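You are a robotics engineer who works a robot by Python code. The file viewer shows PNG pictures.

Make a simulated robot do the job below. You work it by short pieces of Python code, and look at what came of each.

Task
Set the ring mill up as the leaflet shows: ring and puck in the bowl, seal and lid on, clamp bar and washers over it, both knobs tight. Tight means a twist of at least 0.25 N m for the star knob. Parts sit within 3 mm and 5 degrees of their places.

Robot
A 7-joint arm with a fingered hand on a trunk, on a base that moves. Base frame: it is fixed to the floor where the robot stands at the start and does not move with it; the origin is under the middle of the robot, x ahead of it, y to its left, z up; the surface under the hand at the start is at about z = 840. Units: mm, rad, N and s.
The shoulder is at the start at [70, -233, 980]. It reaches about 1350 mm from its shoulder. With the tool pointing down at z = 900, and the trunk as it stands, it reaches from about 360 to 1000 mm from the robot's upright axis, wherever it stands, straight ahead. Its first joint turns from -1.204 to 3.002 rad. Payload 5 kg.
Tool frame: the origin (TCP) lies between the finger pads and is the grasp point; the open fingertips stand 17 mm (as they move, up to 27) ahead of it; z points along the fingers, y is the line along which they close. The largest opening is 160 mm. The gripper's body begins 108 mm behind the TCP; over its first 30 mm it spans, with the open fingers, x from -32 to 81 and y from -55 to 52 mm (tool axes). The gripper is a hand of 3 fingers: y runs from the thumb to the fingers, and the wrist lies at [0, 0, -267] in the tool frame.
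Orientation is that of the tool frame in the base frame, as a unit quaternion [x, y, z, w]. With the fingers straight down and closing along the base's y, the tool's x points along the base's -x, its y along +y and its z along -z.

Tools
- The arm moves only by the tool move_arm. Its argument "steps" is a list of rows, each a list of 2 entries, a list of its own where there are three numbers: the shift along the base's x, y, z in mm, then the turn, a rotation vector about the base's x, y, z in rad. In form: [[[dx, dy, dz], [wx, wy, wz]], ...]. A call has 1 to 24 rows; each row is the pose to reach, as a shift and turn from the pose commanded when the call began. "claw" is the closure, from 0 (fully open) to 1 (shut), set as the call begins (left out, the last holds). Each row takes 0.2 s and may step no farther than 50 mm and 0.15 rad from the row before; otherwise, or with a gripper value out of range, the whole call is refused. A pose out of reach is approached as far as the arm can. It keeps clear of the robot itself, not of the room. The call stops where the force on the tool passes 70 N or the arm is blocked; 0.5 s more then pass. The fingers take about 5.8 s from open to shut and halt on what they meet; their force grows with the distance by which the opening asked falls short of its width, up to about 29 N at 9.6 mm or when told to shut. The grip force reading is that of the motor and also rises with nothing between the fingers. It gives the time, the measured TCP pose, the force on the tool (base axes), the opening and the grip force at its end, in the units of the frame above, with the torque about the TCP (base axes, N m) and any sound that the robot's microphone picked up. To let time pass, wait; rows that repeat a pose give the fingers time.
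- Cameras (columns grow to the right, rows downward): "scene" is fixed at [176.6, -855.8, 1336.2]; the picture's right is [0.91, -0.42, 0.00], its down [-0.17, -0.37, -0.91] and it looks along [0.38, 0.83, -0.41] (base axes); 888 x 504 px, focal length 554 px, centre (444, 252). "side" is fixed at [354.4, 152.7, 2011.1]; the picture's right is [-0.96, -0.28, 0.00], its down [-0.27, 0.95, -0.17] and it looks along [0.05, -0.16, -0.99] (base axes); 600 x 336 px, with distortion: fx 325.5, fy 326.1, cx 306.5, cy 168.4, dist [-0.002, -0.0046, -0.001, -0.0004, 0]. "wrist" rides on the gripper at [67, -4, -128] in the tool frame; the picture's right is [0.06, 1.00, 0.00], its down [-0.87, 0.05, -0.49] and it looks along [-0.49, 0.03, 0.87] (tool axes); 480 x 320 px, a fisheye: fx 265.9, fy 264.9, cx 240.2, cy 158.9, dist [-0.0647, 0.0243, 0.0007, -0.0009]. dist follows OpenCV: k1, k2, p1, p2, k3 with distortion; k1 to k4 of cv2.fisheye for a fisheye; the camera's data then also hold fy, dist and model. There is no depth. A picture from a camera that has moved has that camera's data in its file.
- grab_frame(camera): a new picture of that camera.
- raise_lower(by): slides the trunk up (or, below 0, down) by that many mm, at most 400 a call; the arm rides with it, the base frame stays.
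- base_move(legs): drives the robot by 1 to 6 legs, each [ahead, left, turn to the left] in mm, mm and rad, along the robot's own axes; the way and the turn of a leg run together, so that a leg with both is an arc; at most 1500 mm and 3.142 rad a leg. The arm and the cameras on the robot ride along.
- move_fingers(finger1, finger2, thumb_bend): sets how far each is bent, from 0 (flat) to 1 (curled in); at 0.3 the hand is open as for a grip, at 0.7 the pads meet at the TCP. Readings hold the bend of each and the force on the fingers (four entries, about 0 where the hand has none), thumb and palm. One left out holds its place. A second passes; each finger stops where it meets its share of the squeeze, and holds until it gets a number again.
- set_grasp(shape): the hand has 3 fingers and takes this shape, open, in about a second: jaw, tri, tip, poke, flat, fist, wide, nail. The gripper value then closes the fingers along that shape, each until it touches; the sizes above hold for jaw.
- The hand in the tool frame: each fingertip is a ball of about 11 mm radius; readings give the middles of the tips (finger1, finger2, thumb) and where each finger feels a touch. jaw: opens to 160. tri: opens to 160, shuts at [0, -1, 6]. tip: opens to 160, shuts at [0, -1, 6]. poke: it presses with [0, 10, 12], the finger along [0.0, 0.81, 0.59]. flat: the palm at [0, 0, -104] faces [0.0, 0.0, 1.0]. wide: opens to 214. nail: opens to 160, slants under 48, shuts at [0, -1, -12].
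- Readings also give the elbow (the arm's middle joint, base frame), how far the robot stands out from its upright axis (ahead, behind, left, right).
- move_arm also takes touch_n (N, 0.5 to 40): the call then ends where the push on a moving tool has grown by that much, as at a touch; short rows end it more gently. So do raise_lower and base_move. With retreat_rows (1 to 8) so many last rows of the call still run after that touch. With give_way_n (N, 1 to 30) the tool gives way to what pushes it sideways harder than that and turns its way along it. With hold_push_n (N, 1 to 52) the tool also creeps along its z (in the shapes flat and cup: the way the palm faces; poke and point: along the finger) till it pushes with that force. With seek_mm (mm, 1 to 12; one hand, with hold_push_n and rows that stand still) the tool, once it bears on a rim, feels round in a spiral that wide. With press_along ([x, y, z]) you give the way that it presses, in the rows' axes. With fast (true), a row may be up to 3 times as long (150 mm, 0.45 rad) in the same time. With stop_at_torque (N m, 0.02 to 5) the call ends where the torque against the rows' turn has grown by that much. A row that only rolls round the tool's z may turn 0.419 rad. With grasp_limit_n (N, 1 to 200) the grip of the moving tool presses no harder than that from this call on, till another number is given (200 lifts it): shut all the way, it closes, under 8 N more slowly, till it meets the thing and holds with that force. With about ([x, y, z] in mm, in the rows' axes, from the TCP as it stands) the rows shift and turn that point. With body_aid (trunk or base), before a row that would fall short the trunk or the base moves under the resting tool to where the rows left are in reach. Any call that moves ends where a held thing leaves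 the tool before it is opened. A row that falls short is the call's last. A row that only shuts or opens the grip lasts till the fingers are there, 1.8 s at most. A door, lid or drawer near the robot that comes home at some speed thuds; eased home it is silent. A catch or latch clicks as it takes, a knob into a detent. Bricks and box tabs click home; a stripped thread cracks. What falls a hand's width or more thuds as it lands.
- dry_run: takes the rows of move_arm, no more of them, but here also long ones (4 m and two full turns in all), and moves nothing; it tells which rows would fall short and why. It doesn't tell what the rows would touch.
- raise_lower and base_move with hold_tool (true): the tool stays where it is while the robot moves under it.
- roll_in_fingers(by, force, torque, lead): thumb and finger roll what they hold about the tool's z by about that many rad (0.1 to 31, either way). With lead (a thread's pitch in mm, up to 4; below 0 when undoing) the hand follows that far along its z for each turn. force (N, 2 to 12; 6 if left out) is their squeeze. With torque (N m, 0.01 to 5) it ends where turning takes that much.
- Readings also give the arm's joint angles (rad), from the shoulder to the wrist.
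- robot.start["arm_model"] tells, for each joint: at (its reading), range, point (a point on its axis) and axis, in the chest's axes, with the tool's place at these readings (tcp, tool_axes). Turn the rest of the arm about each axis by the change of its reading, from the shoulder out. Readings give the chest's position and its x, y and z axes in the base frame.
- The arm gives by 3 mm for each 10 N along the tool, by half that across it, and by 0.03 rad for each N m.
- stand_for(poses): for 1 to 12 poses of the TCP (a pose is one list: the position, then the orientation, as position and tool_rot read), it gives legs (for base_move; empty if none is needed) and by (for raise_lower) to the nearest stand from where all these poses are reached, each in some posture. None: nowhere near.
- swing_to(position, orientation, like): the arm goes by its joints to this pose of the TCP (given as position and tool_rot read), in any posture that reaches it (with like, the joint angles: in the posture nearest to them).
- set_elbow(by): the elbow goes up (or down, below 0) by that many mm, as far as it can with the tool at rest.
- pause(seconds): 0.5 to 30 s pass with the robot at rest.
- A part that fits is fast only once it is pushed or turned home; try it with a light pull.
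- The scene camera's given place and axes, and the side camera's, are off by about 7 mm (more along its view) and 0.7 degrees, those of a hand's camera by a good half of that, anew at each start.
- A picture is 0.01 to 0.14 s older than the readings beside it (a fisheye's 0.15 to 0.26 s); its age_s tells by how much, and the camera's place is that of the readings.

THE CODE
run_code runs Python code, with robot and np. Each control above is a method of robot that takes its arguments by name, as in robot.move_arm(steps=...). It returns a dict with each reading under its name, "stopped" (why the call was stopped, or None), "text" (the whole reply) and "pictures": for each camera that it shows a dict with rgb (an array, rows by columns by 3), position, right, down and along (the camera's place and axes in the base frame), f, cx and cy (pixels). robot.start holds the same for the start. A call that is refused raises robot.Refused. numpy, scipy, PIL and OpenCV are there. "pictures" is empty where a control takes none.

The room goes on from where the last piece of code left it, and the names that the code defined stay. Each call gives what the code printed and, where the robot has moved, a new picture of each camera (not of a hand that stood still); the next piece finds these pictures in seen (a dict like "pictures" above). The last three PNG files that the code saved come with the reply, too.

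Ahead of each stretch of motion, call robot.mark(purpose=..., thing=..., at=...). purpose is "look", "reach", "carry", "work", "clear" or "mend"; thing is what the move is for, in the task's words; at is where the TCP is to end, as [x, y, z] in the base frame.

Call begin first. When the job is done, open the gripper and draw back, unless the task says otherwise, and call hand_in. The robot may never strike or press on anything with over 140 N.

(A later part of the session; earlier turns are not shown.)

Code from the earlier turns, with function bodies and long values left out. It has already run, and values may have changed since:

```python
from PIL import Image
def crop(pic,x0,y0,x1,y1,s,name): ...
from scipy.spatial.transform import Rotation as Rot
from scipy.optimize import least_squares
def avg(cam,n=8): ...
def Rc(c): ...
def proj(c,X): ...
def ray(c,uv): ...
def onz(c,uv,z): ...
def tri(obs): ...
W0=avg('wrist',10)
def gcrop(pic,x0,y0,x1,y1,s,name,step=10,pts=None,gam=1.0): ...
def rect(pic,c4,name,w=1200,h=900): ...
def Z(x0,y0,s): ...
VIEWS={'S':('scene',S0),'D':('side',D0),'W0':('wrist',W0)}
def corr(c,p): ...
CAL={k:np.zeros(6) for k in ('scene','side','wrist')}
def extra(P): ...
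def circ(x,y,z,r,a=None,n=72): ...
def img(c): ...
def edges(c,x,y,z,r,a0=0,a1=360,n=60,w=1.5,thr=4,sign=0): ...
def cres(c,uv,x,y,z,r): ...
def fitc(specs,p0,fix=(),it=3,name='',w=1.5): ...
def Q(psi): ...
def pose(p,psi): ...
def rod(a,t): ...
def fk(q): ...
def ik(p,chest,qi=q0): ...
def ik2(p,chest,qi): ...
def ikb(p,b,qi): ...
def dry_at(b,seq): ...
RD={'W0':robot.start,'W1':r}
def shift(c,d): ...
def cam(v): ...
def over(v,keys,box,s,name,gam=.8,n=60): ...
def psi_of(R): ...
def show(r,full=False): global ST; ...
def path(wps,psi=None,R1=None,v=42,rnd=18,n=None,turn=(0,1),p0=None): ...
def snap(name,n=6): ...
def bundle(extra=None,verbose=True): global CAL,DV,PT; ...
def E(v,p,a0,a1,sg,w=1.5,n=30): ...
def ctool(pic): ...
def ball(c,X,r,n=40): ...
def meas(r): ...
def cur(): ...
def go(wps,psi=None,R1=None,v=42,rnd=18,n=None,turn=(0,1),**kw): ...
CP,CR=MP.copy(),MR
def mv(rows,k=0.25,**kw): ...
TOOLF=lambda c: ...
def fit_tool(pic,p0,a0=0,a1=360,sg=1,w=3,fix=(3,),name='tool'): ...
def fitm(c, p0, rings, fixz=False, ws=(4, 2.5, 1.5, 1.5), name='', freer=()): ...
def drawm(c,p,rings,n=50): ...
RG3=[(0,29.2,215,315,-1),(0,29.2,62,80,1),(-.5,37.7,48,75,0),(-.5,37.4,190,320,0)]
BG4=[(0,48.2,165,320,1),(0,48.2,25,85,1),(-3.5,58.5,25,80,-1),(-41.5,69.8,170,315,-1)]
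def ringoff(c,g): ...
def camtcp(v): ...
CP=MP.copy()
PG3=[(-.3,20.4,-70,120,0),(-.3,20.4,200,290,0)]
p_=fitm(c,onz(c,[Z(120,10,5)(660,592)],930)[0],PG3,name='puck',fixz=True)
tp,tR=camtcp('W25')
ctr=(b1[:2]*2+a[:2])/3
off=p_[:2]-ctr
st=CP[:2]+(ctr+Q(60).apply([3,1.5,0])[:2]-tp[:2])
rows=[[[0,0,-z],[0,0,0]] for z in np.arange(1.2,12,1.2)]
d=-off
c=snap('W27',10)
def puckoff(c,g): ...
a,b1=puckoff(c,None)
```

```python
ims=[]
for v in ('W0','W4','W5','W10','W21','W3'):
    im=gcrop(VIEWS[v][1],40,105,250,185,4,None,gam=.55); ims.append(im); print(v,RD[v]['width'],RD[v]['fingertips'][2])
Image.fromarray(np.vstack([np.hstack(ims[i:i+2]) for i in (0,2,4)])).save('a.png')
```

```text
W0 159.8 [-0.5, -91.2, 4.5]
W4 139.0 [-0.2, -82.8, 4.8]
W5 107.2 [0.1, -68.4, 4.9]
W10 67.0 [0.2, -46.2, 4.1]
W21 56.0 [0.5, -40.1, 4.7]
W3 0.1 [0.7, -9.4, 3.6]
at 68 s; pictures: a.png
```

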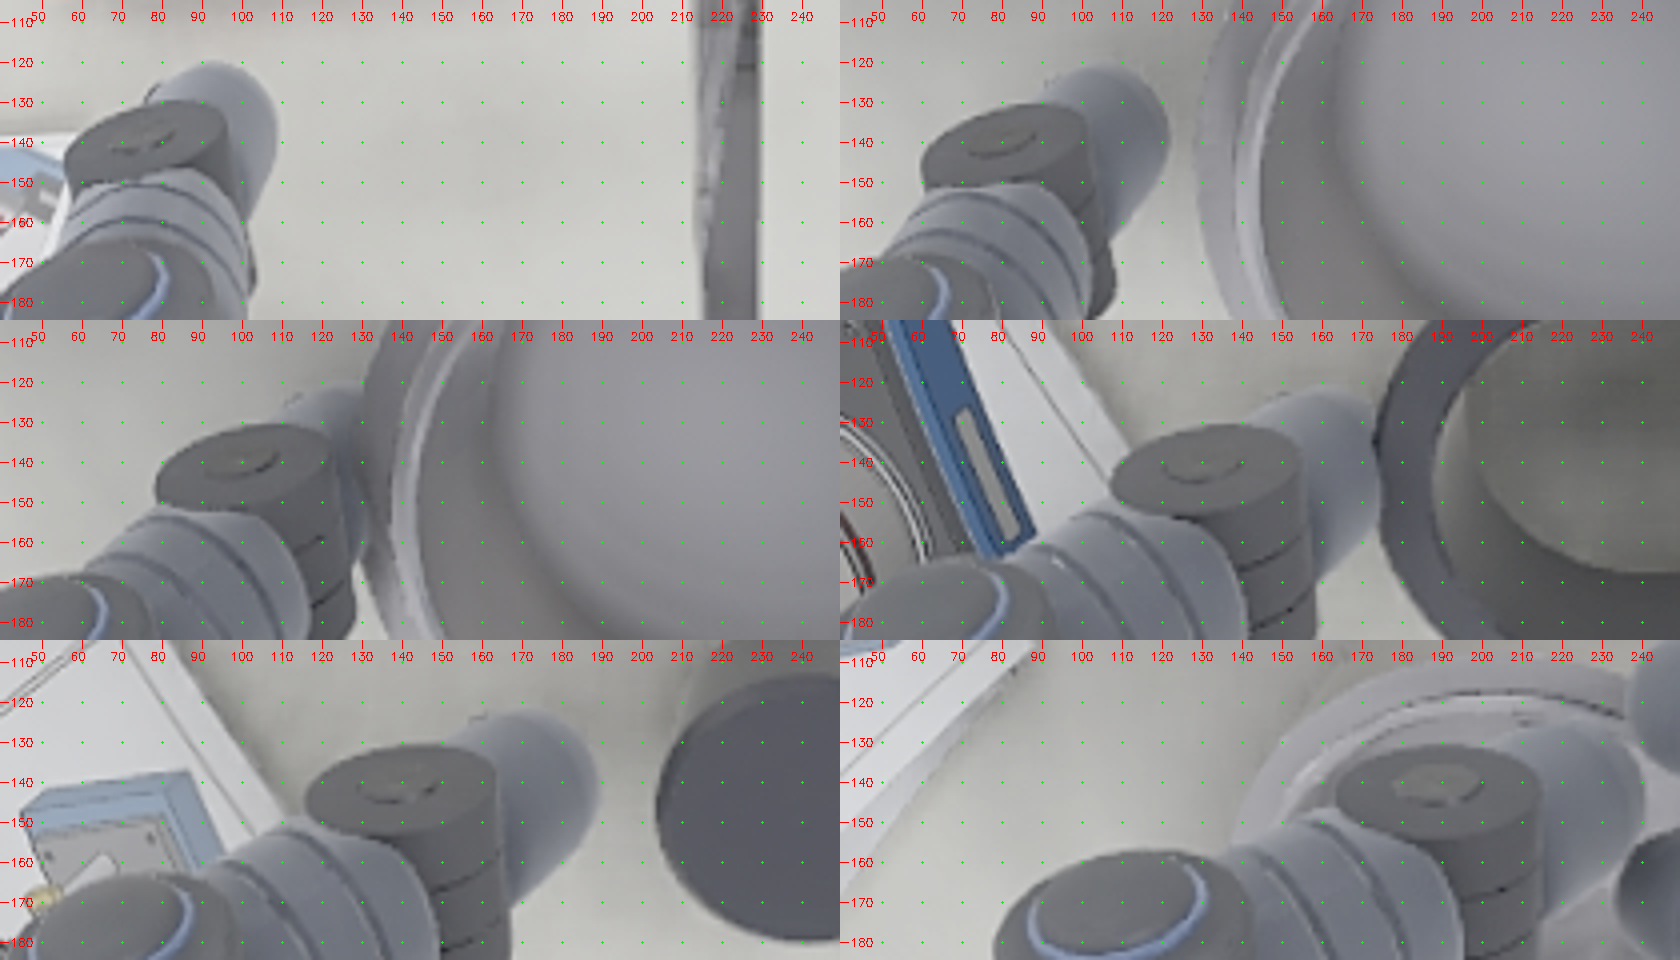

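```python
ct=ctool(W0)
def onx(uv,x):
    d=ray(ct,uv)[0]; return ct['position']+d*(x-ct['position'][0])/d[0]
def ont(uv,z):
    d=ray(ct,uv)[0]; return ct['position']+d*(z-ct['position'][2])/d[2]
for v,uv,nl in (('W0',(76,140.3),(77,127)),('W4',(80.7,141),(92,126)),('W5',(100,141.3),(111,124.5)),('W10',(131,142),(150,123)),('W21',(140,142.3),(159,124)),('W3',(189,142.7),(211,125))):
    tip=np.array(RD[v]['fingertips'][2]); X=ont(uv,-17.5); N=ont(nl,15)
    print(v,X,'slant in %.0f'%np.degrees(np.arctan2(tip[1]-X[1],tip[2]-X[2])),'nail',N-tip)
def Qt(psi,tx=0,ty=0): return Q(psi)*Rot.from_euler('xy',[tx,ty],degrees=True)
for tx in (0,15,25):
    R=Qt(-60,tx); p=np.array([327,207,940.5])-R.apply([0,-91.5,5]); print(tx,p,R.apply([0,0,1]),p+R.apply([0,91,6]))
    print(robot.dry_run(steps=[[[0,0,60],[0,0,0]],[(p-CP+[0,0,40]).tolist(),(R*CR.inv()).as_rotvec().tolist()],[(p-CP).tolist(),(R*CR.inv()).as_rotvec().tolist()]])['text'])
```

```text
W0 [ 11.02 -88.05 -17.5 ] slant in -8 nail [  4.93 -18.9   10.5 ]
W4 [ 10.7  -84.78 -17.5 ] slant in 5 nail [  5.44 -14.07  10.2 ]
W5 [ 10.95 -71.84 -17.5 ] slant in 9 nail [  6.35 -13.18  10.1 ]
W10 [ 11.25 -53.47 -17.5 ] slant in 19 nail [ 7.75 -7.93 10.9 ]
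W21 [ 11.3  -48.56 -17.5 ] slant in 21 nail [ 6.95 -8.27 10.3 ]
W3 [ 12.27 -23.95 -17.5 ] slant in 35 nail [ 7.37 -7.6  11.4 ]
0 [406.24 252.75 945.5 ] [ 0.  0. -1.] [485.05 298.25 939.5 ]
every row is in reach
fingertips at the last pose, as now bent (base frame): [[405.0, 269.0, 940.0], [419.0, 243.0, 939.0], [401.0, 250.0, 941.0]]
15 [404.66 251.84 921.65] [-0.22 -0.13 -0.97] [479.44 295.01 892.3 ]
every row is in reach
fingertips at the last pose, as now bent (base frame): [[402.0, 267.0, 914.0], [416.0, 241.0, 914.0], [399.0, 248.0, 919.0]]
25 [400.65 249.52 906.36] [-0.37 -0.21 -0.91] [469.88 289.49 862.47]
would fall short: row 2 (row 2: joint 2, 5 at its end (1 is at the shoulder); short by 8.0 mm and 0.192 rad; another posture of the arm reaches the last pose; with body_aid the robot looks for a place from which the rows are in reach)
fingertips at the last pose, as now bent (base frame): [[397.0, 264.0, 898.0], [411.0, 238.0, 898.0], [395.0, 246.0, 905.0]]
at 68 s; pictures: scene, wrist, side
```

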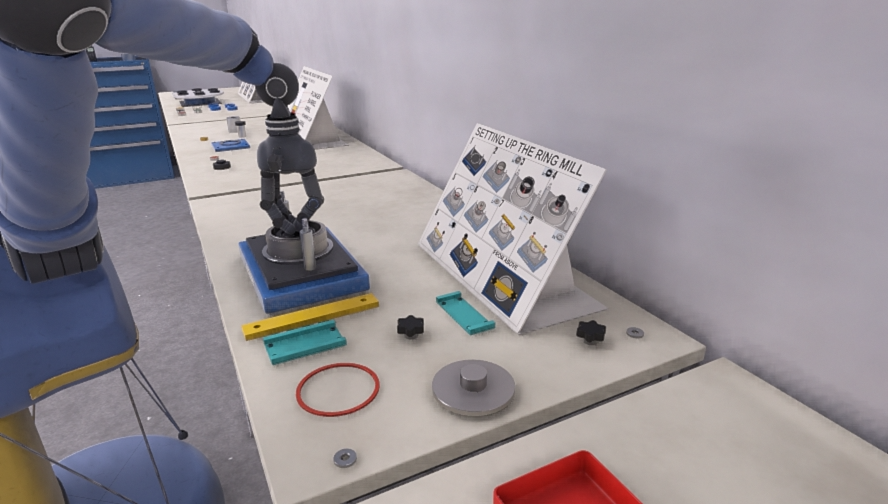

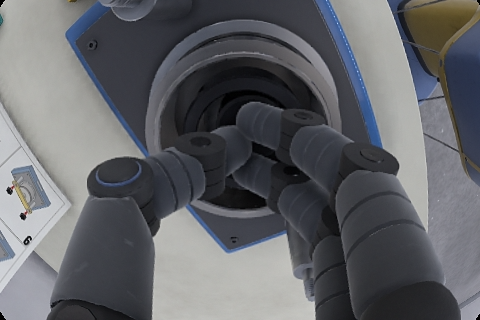

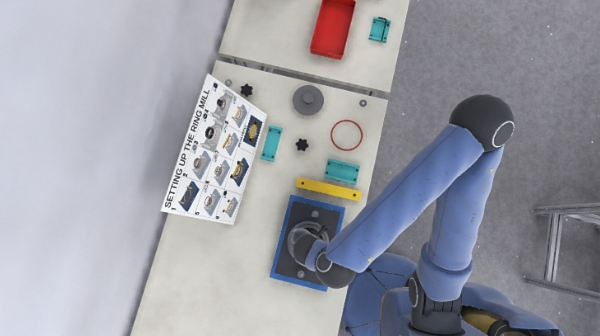

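```python
Rw=Qt(-60,4); PK=np.array([327.3,207.4]); p=np.array([*PK,940.5])-Rw.apply([0,-119,-12]); print(p)
robot.mark(purpose="mend",thing="puck",at=p.tolist())
rows=path([[CP[0],CP[1],985],[p[0],p[1],985],[p[0],p[1],968]],R1=Rw,v=25,turn=(.15,1),rnd=12)
print(len(rows),robot.dry_run(steps=rows)['text'])
r=mv(rows)
r=show(robot.set_grasp(shape='wide'))
c=snap('W28',8)
```

```text
[429.38 266.34 920.23]
20 every row is in reach
fingertips at the last pose, as now bent (base frame): [[428.0, 282.0, 962.0], [442.0, 256.0, 962.0], [424.0, 263.0, 964.0]]
t 72.8 stop: None | p [430.3, 266.6, 967.7] psi -60.15 z [-0.0619, -0.0311] F [0.2, 0.5, 0.6] M [0.01, 0.01, 0.0] w 0.1 g 3.3
   tips [[15.2, 6.9, 5.9], [-14.7, 5.9, 7.0], [-0.7, -7.9, 5.7]] ff [0.1, 0.0, 0.1, 0.0, 0.1, 0.0] bend [0.71, 0.71, 0.7] q [-0.283, 2.426, 0.613, 2.119, -1.269, 0.805, 2.346]
    {"joints allow a turn about the tool's z of": [0.698, -5.411]}
   meas [429.08 266.54 968.01] psi -60.08 meas-cmd [-0.3   0.2   0.01] [ 0.14  0.07 -0.09]
t 74.2 stop: None | p [430.2, 266.6, 968.0] psi -59.99 z [-0.0618, -0.0312] F [-0.1, -0.4, 0.6] M [-0.01, 0.01, -0.01] w 165.3 g 0.1
   tips [[15.1, 110.6, -7.0], [-15.5, 114.1, -7.5], [0.3, -112.8, -9.8]] ff [0.1, 0.0, 0.0, 0.0, 0.0, 0.1] bend [0.14, 0.12, 0.35] q [-0.283, 2.426, 0.613, 2.119, -1.269, 0.806, 2.344]
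at 74 s; pictures: scene, wrist, side
```

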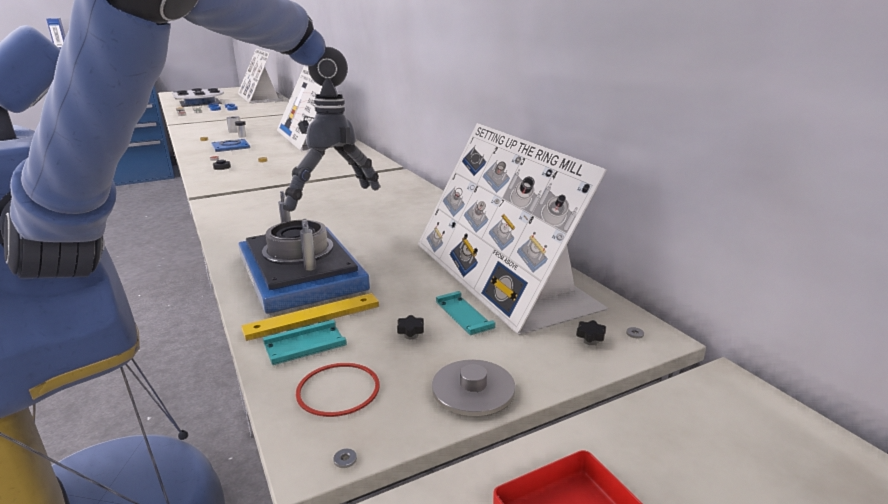

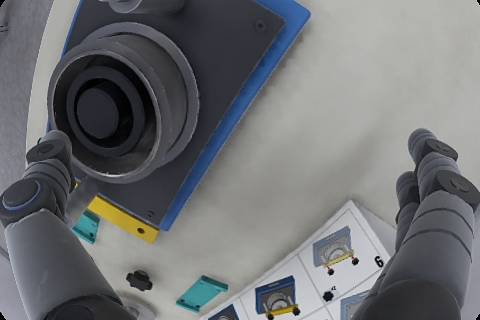

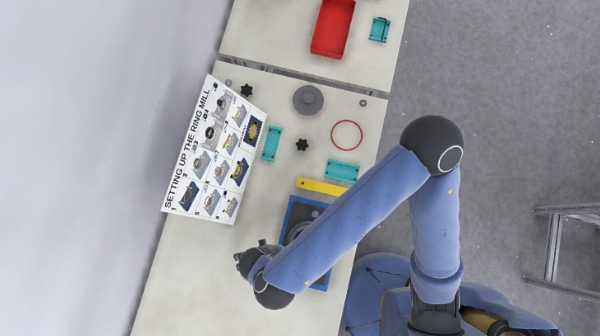

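```python
BG6=[(0,48.2,-130,190,1),(-41.5,69.8,-40,100,-1)]
RG6=[(0,29.2,0,360,0),(-.5,37.4,0,360,0)]
b1=fitm(c,[333.5,211,940],BG6,name='bowl',ws=(5,4,3,2))
a=fitm(c,[*b1[:2],b1[2]-10.4],RG6,name='ring',fixz=True)
p_=fitm(c,[*(b1[:2]+off),b1[2]-10.4],[(-.3,20.4,0,360,0)],name='puck',fixz=True)
gcrop(c,30,10,210,190,6,'a.png',gam=.45,pts=np.vstack([proj(c,circ(*p_[:4],n=36)),drawm(c,a,RG6,30),drawm(c,b1,BG6,30)]),step=0)
cs=corr(avg('scene',6),CAL['scene']); gcrop(cs,260,120,400,260,7,'b.png',gam=.6,step=0);
print(a[:2]-b1[:2],p_[:2]-b1[:2])
```

```text
bowl [334.17 214.59 939.36  48.2   69.8 ] n [75, 35] med 0.50
ring [331.28 212.49 928.96  29.2   37.4 ] n [89, 60] med 0.28
puck [327.79 210.16 928.96  20.4 ] n [58] med 0.30
[-2.9 -2.1] [-6.38 -4.43]
at 74 s; pictures: a.png, b.png
```

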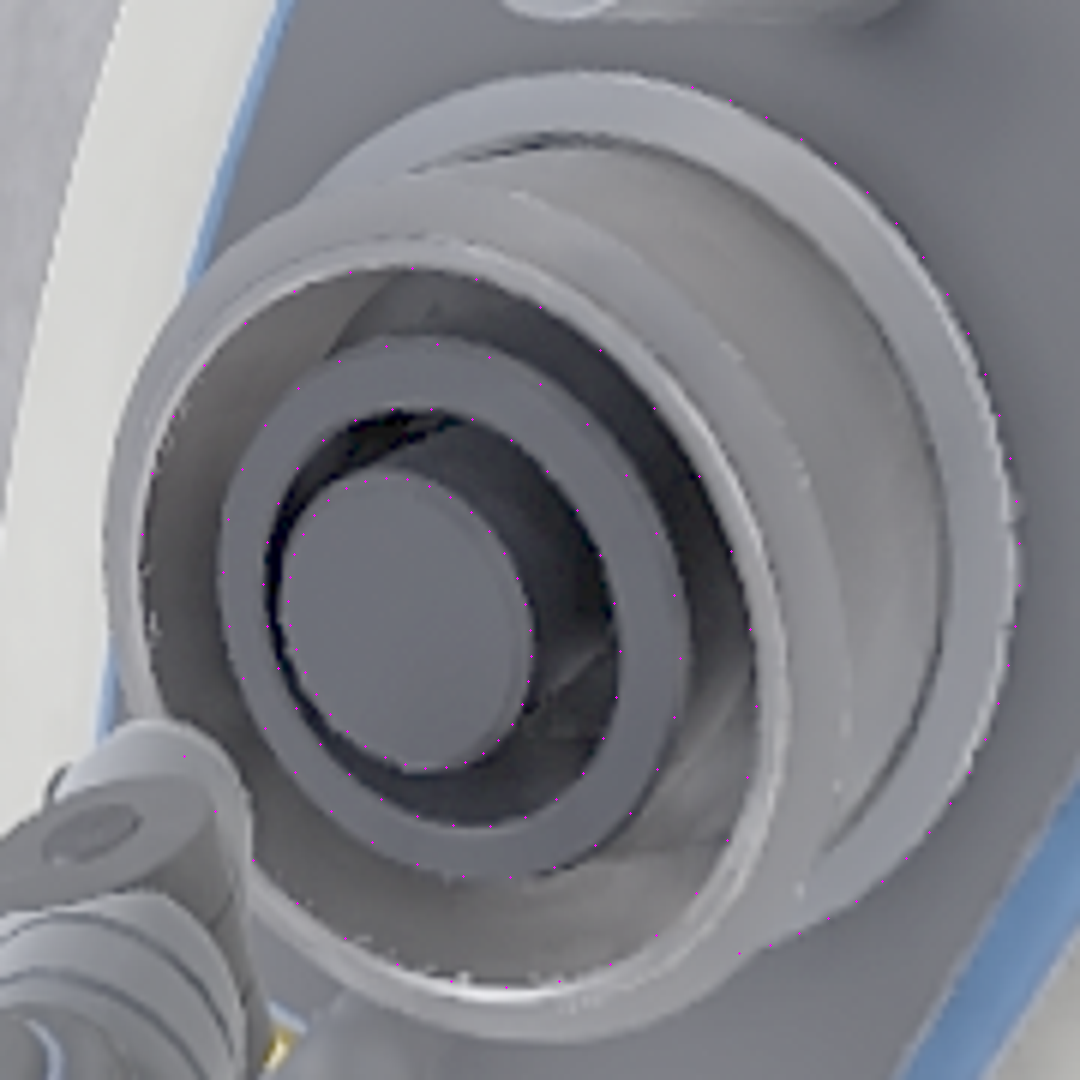

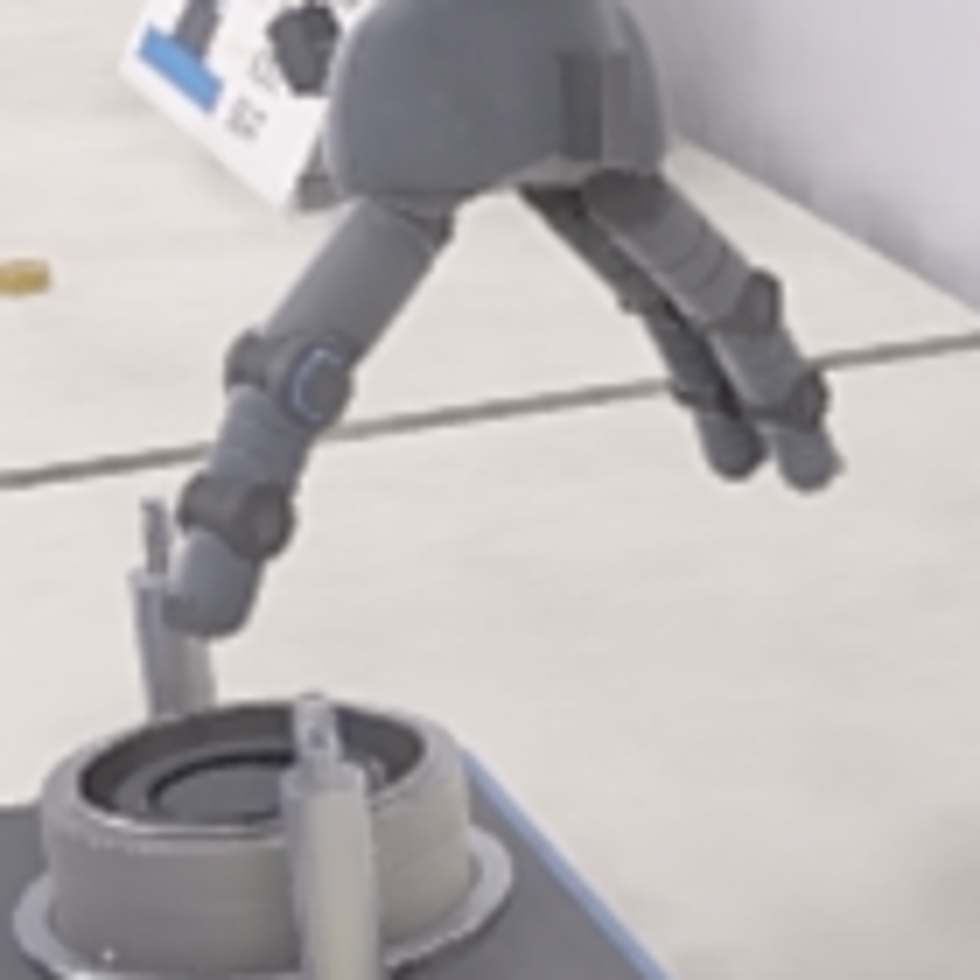

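```python
def multifit(circles,obs,free,its=(4,2.5,1.5,1.5),vfree=True,init=None):
    # circles: name->[x,y,z,r] (strings = variable names in V); obs: (view,name,a0,a1,sign)
    V=dict(free); vs=sorted({o[0] for o in obs}); T={v:np.array((init or {}).get(v,[0,0,0]),float) for v in vs}; keys=list(V); C0={v:cam(v) for v in vs}
    wv=[v for v in vs if VIEWS[v][0]=='wrist'] if vfree else []
    def geo(n,V): return [eval(g,{},V) if isinstance(g,str) else g for g in circles[n]]
    def cm(v,T): q=dict(C0[v]); q['position']=q['position']+T[v]; return q
    for w in its:
        Es=[edges(cm(o[0],T),*geo(o[1],V),a0=o[2],a1=o[3],sign=o[4],w=w if VIEWS[o[0]][0]=='wrist' else 1.2,n=max(8,int((o[3]-o[2])/5)),thr=2.5) for o in obs]
        def un(x): return dict(zip(keys,x)),{**T,**{v:x[len(keys)+3*i:len(keys)+3*i+3] for i,v in enumerate(wv)}}
        def f(x):
            V_,T_=un(x); return np.concatenate([cres(cm(o[0],T_),e,*geo(o[1],V_)) for o,e in zip(obs,Es)]+[x[len(keys):]*.1])
        s=least_squares(f,np.r_[[V[k] for k in keys],np.ravel([T[v] for v in wv])],loss='cauchy',f_scale=.5 if w<2 else 1); V,T=un(s.x)
    print({k:round(float(v),2) for k,v in V.items()},{v:T[v] for v in wv},'med %.2f'%np.median(abs(s.fun)))
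    return V,T,{v:cm(v,T) for v in vs},{n:geo(n,V) for n in circles}
CI={'lip':[333.7,211,940,'rl'],'sh':[333.7,211,'zs',58.5],'seat':['sx','sy','sz',69.8],'ri':['x','y','z','ri'],'ro':['x','y','z-.5','ro'],'pk':['px','py','pz','pr']}
obs=[('W25','lip',165,320,1),('W25','lip',15,95,1),('W25','sh',15,90,-1),('W25','seat',170,315,-1),('W25','ri',185,305,0),('W25','ri',20,90,0),('W25','ro',25,85,0),('W25','ro',180,310,0),('W25','pk',-70,120,0),('W25','pk',200,290,0),
 ('W28','lip',-130,190,1),('W28','sh',130,190,0),('W28','sh',240,290,-1),('W28','seat',-40,100,-1),('W28','ri',0,360,0),('W28','ro',0,360,0),('W28','pk',0,360,0)]
V,T,CM,GE=multifit(CI,obs,dict(rl=48.2,zs=936.5,sx=333.7,sy=211,sz=898.5,x=333,y=211,z=931,ri=29.2,ro=37.4,px=327.5,py=207.5,pz=930,pr=20.4),init={'W25':[-.5,.9,-.5],'W28':[-.5,-3.5,.6]})
```

```text
{'rl': 48.68, 'zs': 938.0, 'sx': 333.28, 'sy': 210.72, 'sz': 899.17, 'x': 332.11, 'y': 211.05, 'z': 932.7, 'ri': 28.87, 'ro': 37.8, 'px': 327.15, 'py': 207.67, 'pz': 931.26, 'pr': 20.93} {'W25': array([-0.84,  0.38,  1.34]), 'W28': array([-0.37, -3.29,  1.11])} med 0.17
at 74 s; pictures: none, as the robot has not moved
```

```python
tp,tR=camtcp('W28'); pk=np.array(GE['pk'][:3])-T['W28']; th=tp+tR.apply([0,-113.5,-10]); print(pk,th,tp,CP)
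d=pk[:2]+[2,1]-th[:2]; dz=pk[2]+10.5-th[2]; print(d,dz)
rows=[[[*(d*min(1,-z/25)),z],[0,0,0]] for z in (-6,-16,-26,dz+12,dz+7)]
r=mv(rows,k=.2)
rows=[[[0,0,-z],[0,0,0]] for z in np.arange(1.5,14,1.5)]
r=mv(rows,touch_n=5)
```

```text
[327.52 210.96 930.15] [330.47 210.02 986.32] [427.89 266.33 968.41] [429.31 266.39 968.  ]
[-0.96  1.94] -45.66794334146323
t 75.7 stop: None | p [430.2, 271.5, 929.3] psi -60.05 z [-0.0629, -0.0329] F [0.2, -0.5, 0.4] M [0.01, -0.03, 0.01] w 213.9 g 0.0
   tips [[15.3, 117.8, -12.7], [-15.4, 117.9, -11.8], [0.8, -117.8, -15.4]] ff [0.0, 0.1, 0.1, 0.1, 0.1, 0.1] bend [0.08, 0.08, 0.0] q [-0.328, 2.405, 0.609, 2.159, -1.223, 0.744, 2.396]
    {"joints allow a turn about the tool's z of": [0.524, -5.411]}
   meas [429.41 270.14 929.8 ] psi -60.05 meas-cmd [1.07 1.81 0.47] [ 0.06  0.19 -0.04]
t 78.4 stop: None | p [428.2, 268.4, 916.6] psi -60.05 z [-0.0639, -0.0346] F [1.0, -0.5, 1.0] M [-0.08, 0.13, 0.03] w 212.2 g 0.1
   tips [[15.3, 117.8, -12.7], [-15.4, 117.9, -11.8], [0.4, -119.8, -15.3]] ff [0.0, 0.1, 0.0, 0.1, 1.5, 0.1] bend [0.08, 0.08, 0.0] q [-0.342, 2.4, 0.606, 2.173, -1.211, 0.724, 2.41]
    {'touch': [None, None, [-0.1, -118.1, -3.9]], "joints allow a turn about the tool's z of": [0.524, -5.411]}
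   meas [427.95 268.5  916.76] psi -60.05 meas-cmd [-0.61 -0.19  0.83] [-0.02  0.3  -0.03]
at 78 s; pictures: scene, wrist, side
```

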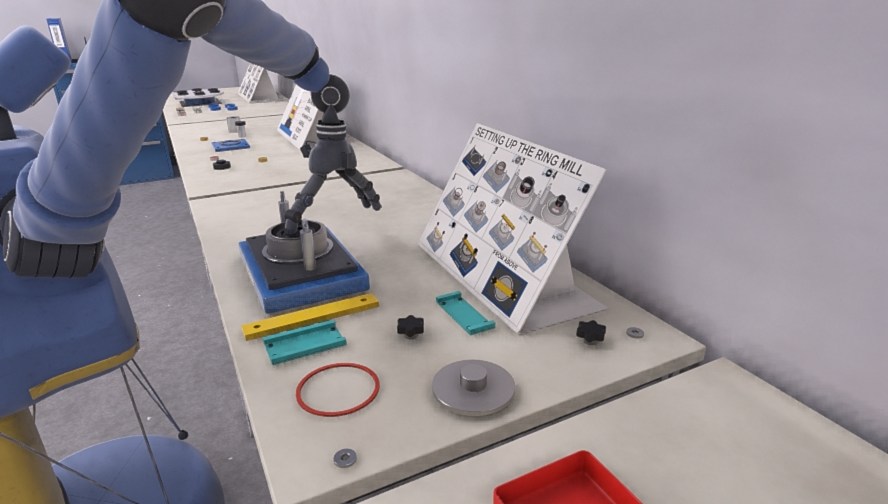

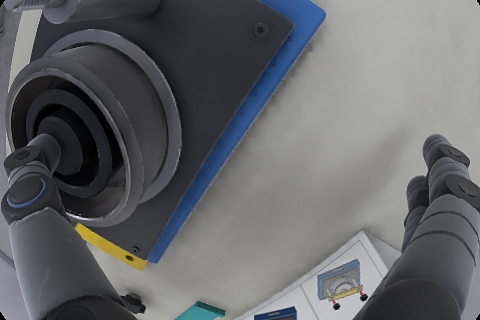

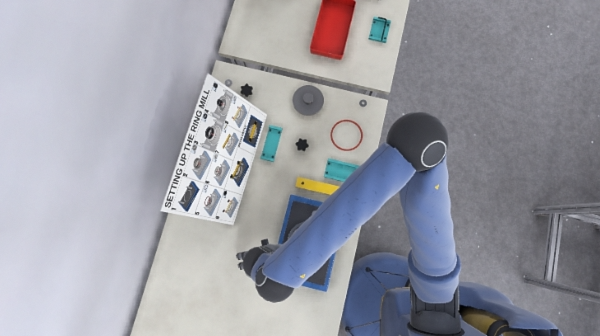

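```python
CI2={'lip':[333.7,211,940,48.68],'sh':[333.7,211,938,58.5],'seat':[333.28,210.72,899.17,69.8],'ri':['x','y',932.7,28.87],'ro':['x','y',932.2,37.8],'pk':['px','py',931.26,20.93]}
def meas_in(v,g,init):
    obs=[(v,'lip',-90,170,1),(v,'seat',-40,100,-1),(v,'ri',-90,170,0),(v,'ro',-90,170,0),(v,'pk',-80,150,0)]
    V,T,CM,GE=multifit(CI2,obs,dict(x=332.1,y=211,px=g[0],py=g[1]),init={v:init},its=(6,5,4,2.5,1.5))
    gcrop(CM[v],0,20,200,240,5,'a.png',gam=.45,pts=np.vstack([proj(CM[v],circ(*GE[k],n=30)) for k in GE]),step=0); return V,T
r=mv([[[0,0,-2],[0,0,0]],[[.8,.4,-4],[0,0,0]],[[2.6,1.3,-4.5],[0,0,0]],[[4.8,2.4,-4.5],[0,0,0]],[[6.2,3.1,-4.5],[0,0,0]]],k=0)
c=snap('W29',8); V,T=meas_in('W29',(330,209),[0,-2.5,1])
```

```text
t 79.9 stop: None | p [433.6, 270.7, 911.6] psi -60.21 z [-0.0789, -0.0444] F [-3.2, -1.1, 6.1] M [-0.37, 0.59, -0.16] w 214.1 g 0.1
   tips [[15.3, 117.8, -12.7], [-15.4, 117.9, -11.8], [-0.3, -121.7, -17.4]] ff [0.0, 0.0, 0.0, 0.1, 6.2, 0.0] bend [0.08, 0.08, 0.0] q [-0.361, 2.41, 0.6, 2.157, -1.21, 0.726, 2.407]
    {'touch': [None, None, [0.5, -121.5, -8.2]], "joints allow a turn about the tool's z of": [0.524, -5.411]}
   meas [432.65 270.29 911.18] psi -60.22 meas-cmd [-1.96 -1.46 -0.46] [-0.53  0.92 -0.19]
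{'x': 332.22, 'y': 211.13, 'px': 327.54, 'py': 207.59} {'W29': array([-0.81, -3.54,  2.  ])} med 0.18
at 80 s; pictures: scene, wrist, side, a.png
```

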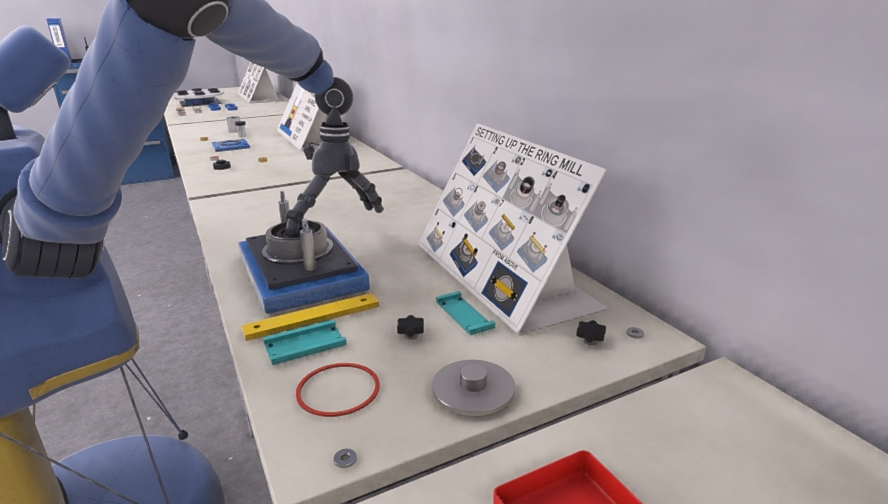

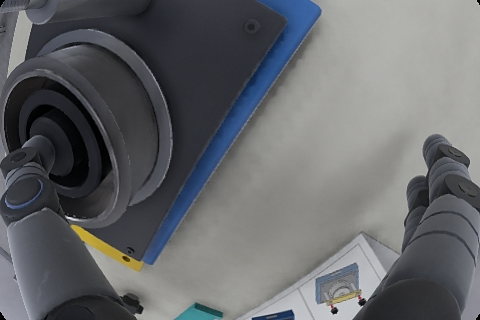

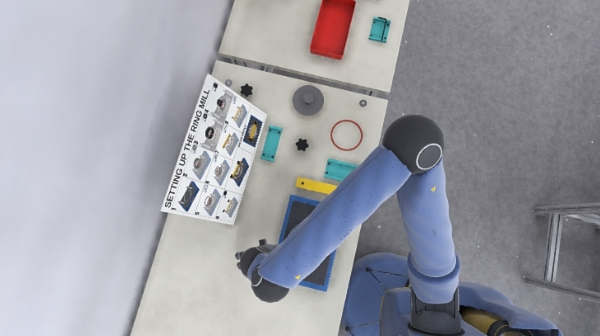

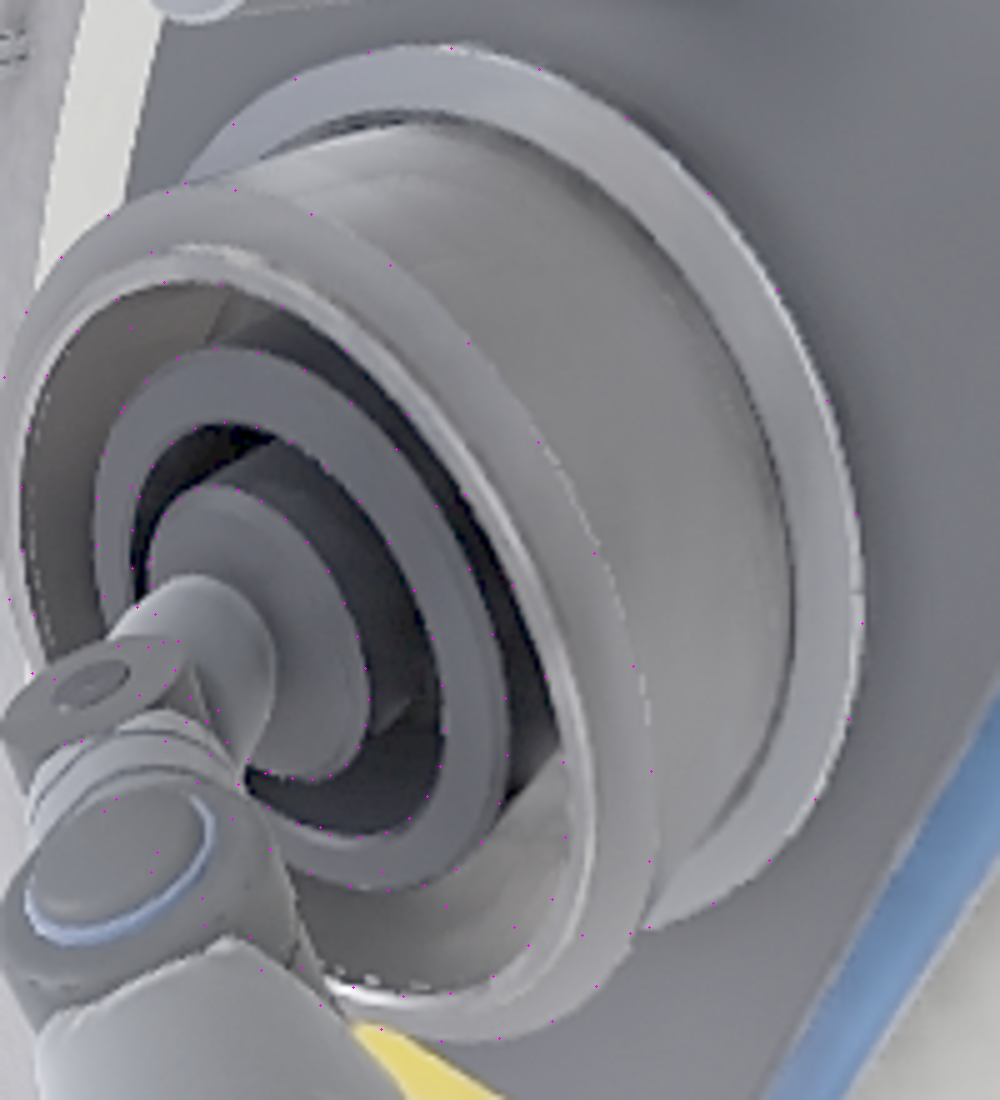

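```python
d=np.array([5.2,3.0])
r=mv([[[*(d*u),0],[0,0,0]] for u in (.2,.5,.8,1)],k=0)
c=snap('W30',8); V,T=meas_in('W30',(331,209.5),[0,-3,1.5])
```

```text
t 81.1 stop: None | p [439.5, 273.4, 913.0] psi -60.21 z [-0.0833, -0.0441] F [-3.2, -0.9, 8.0] M [-0.42, 0.75, -0.03] w 214.1 g 0.1
   tips [[15.3, 117.8, -12.7], [-15.4, 117.9, -11.8], [0.3, -119.0, -15.5]] ff [0.1, 0.1, 0.0, 0.0, 7.6, 0.0] bend [0.08, 0.08, 0.0] q [-0.372, 2.424, 0.6, 2.138, -1.208, 0.735, 2.396]
    {'touch': [None, None, [0.0, -117.6, -5.8]], "joints allow a turn about the tool's z of": [0.524, -5.411]}
   meas [438.64 273.28 912.78] psi -60.19 meas-cmd [-1.17 -1.47  1.14] [-0.6   1.25 -0.16]
{'x': 332.21, 'y': 211.24, 'px': 335.72, 'py': 211.57} {'W30': array([-0.81, -3.8 ,  1.6 ])} med 0.17
at 81 s; pictures: scene, wrist, side, a.png
```

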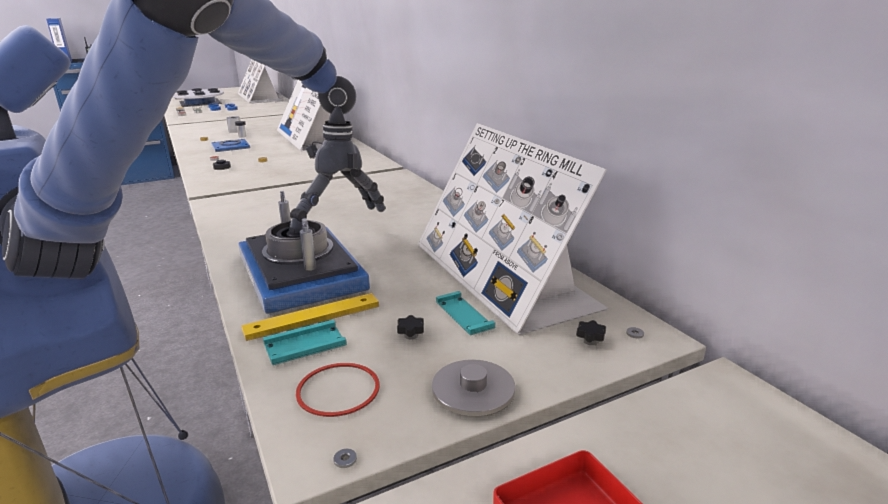

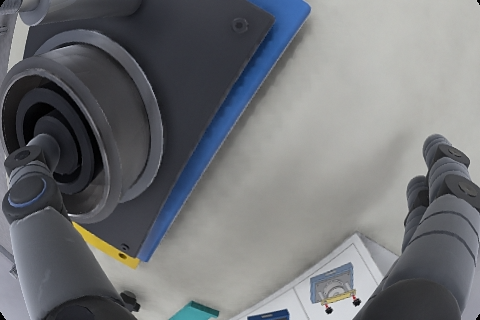

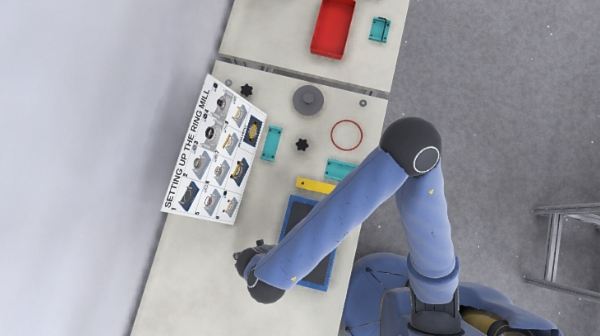

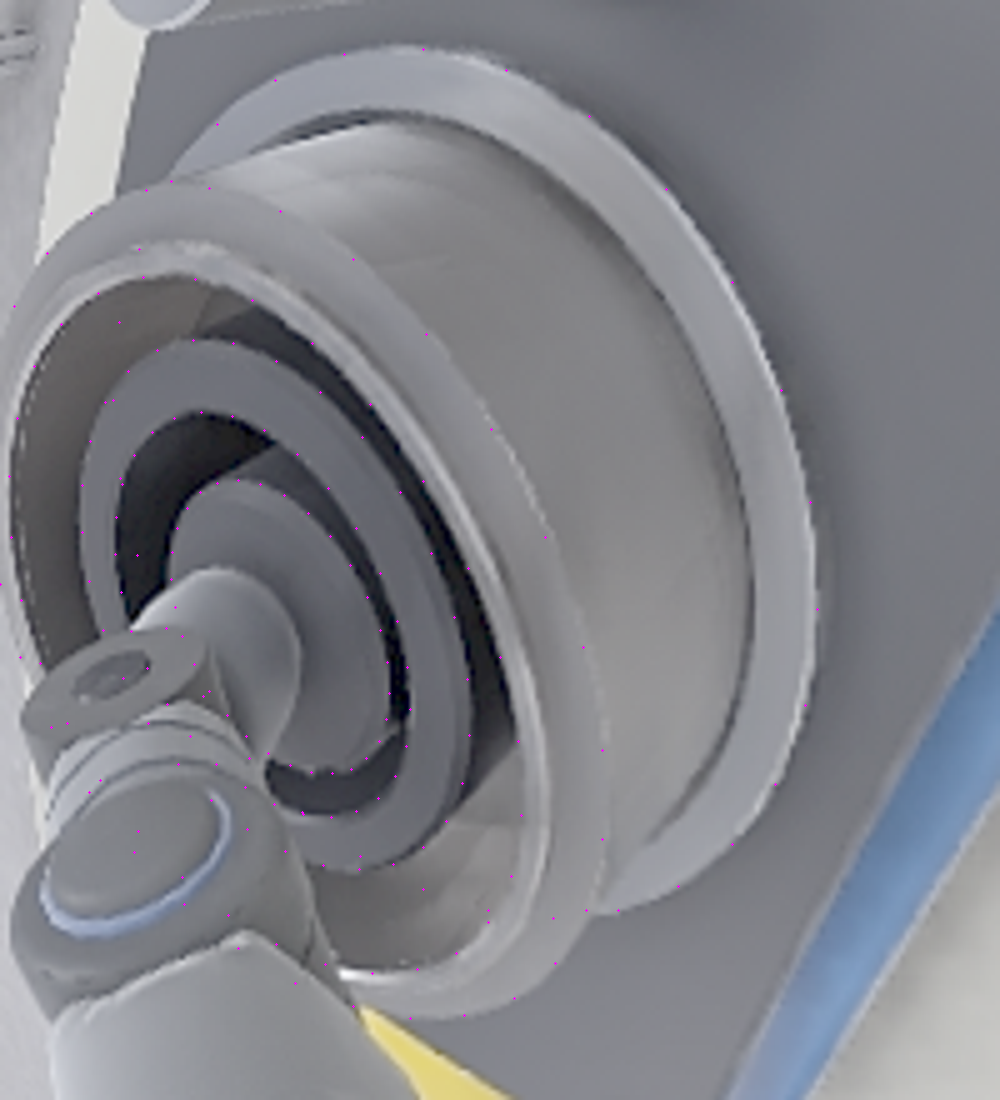

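```python
d=np.array([-5.5,-1.8])
r=mv([[[*(d*u),u*1.0],[0,0,0]] for u in (.35,.7,1)],k=0)
c=snap('W31',6); V,T=meas_in('W31',(334.5,211.3),[-.8,-3.7,1.6])
```

```text
t 82.1 stop: None | p [433.8, 272.1, 914.7] psi -60.10 z [-0.0887, -0.0456] F [2.9, -0.7, 8.9] M [-0.54, 0.97, 0.27] w 212.8 g 0.1
   tips [[15.3, 117.8, -12.7], [-15.4, 117.9, -11.8], [-0.2, -117.5, -13.0]] ff [0.1, 0.0, 0.0, 0.1, 9.2, 0.0] bend [0.08, 0.08, 0.0] q [-0.365, 2.423, 0.6, 2.145, -1.211, 0.742, 2.396]
    {'touch': [None, None, [0.2, -115.9, -3.7]], "joints allow a turn about the tool's z of": [0.524, -5.411]}
   meas [434.44 271.86 915.02] psi -60.09 meas-cmd [ 0.13 -1.09  2.38] [-0.68  1.51 -0.08]
{'x': 332.23, 'y': 211.17, 'px': 335.3, 'py': 212.27} {'W31': array([-2.33, -3.14,  0.68])} med 0.19
at 82 s; pictures: scene, wrist, side, a.png
```

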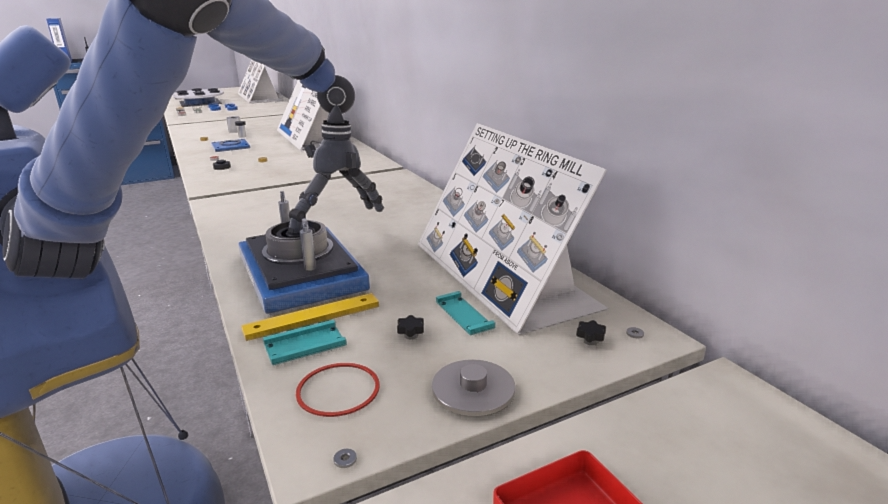

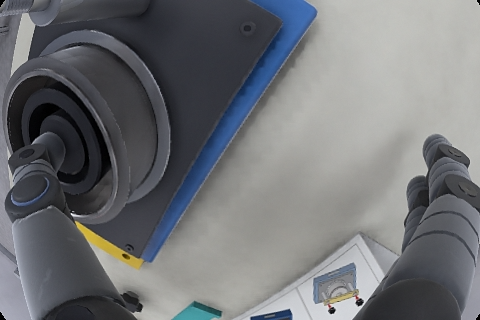

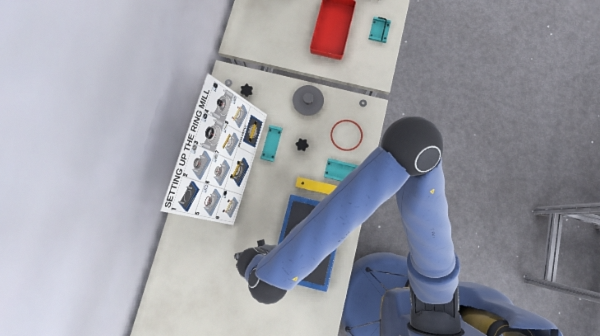

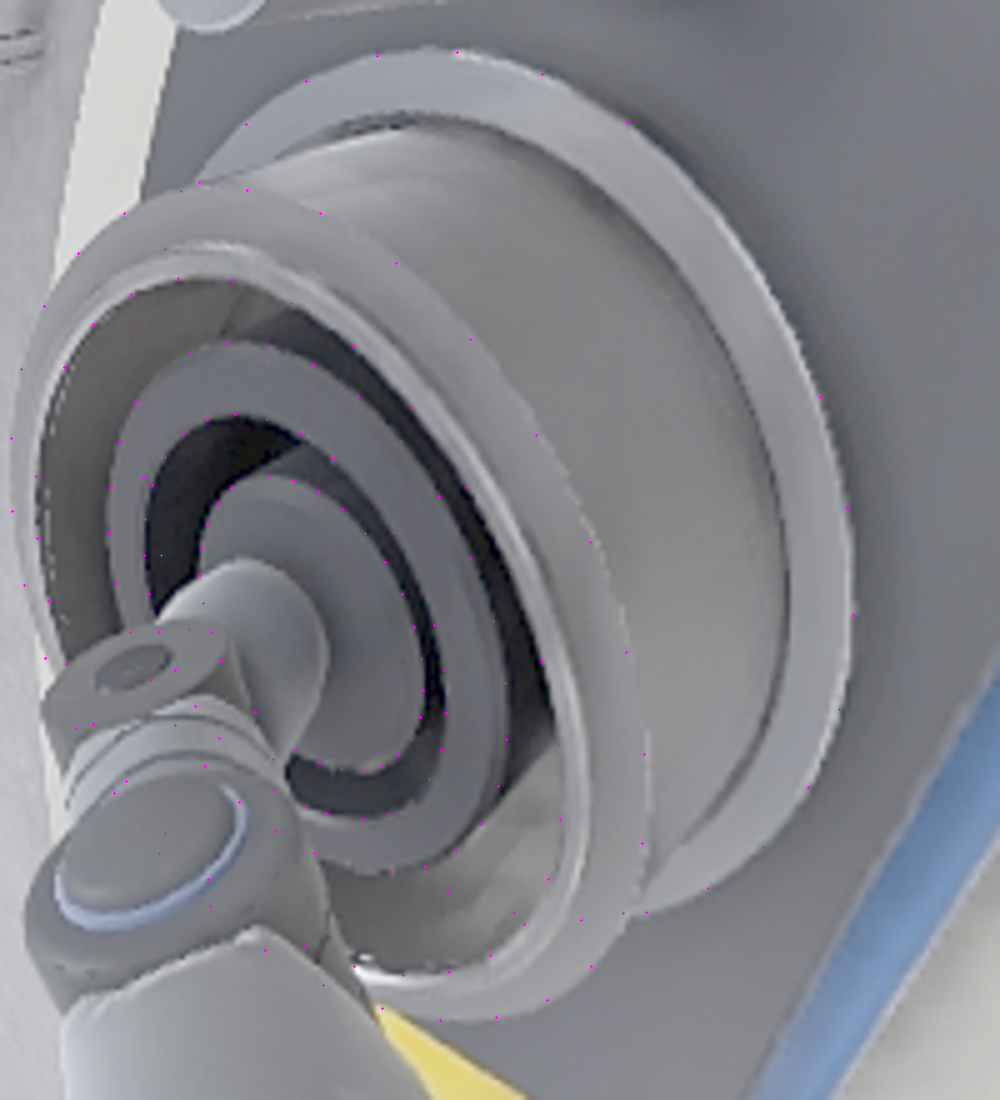

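```python
d=np.array([-2.4,-2.8])
r=mv([[[*(d*u),u*.7],[0,0,0]] for u in (.5,1)],k=0)
c=snap('W32',6); V,T=meas_in('W32',(333.5,211.3),[-1.5,-3.4,1.])
```

```text
t 83.0 stop: None | p [433.0, 268.9, 915.2] psi -60.46 z [-0.0814, -0.0404] F [1.5, 1.0, 3.9] M [-0.28, 0.49, -0.01] w 214.0 g 0.1
   tips [[15.3, 117.8, -12.7], [-15.4, 117.9, -11.8], [0.8, -117.9, -14.8]] ff [0.0, 0.1, 0.0, 0.0, 4.8, 0.1] bend [0.08, 0.08, 0.0] q [-0.354, 2.41, 0.599, 2.157, -1.211, 0.735, 2.405]
    {'touch': [None, None, [-0.2, -117.4, -4.5]], "joints allow a turn about the tool's z of": [0.524, -5.411]}
   meas [432.09 269.1  914.91] psi -60.45 meas-cmd [ 0.18 -1.05  1.58] [-0.4   1.07 -0.43]
{'x': 332.16, 'y': 211.16, 'px': 331.21, 'py': 210.19} {'W32': array([-1.25, -3.4 ,  2.2 ])} med 0.18
at 83 s; pictures: scene, wrist, side, a.png
```

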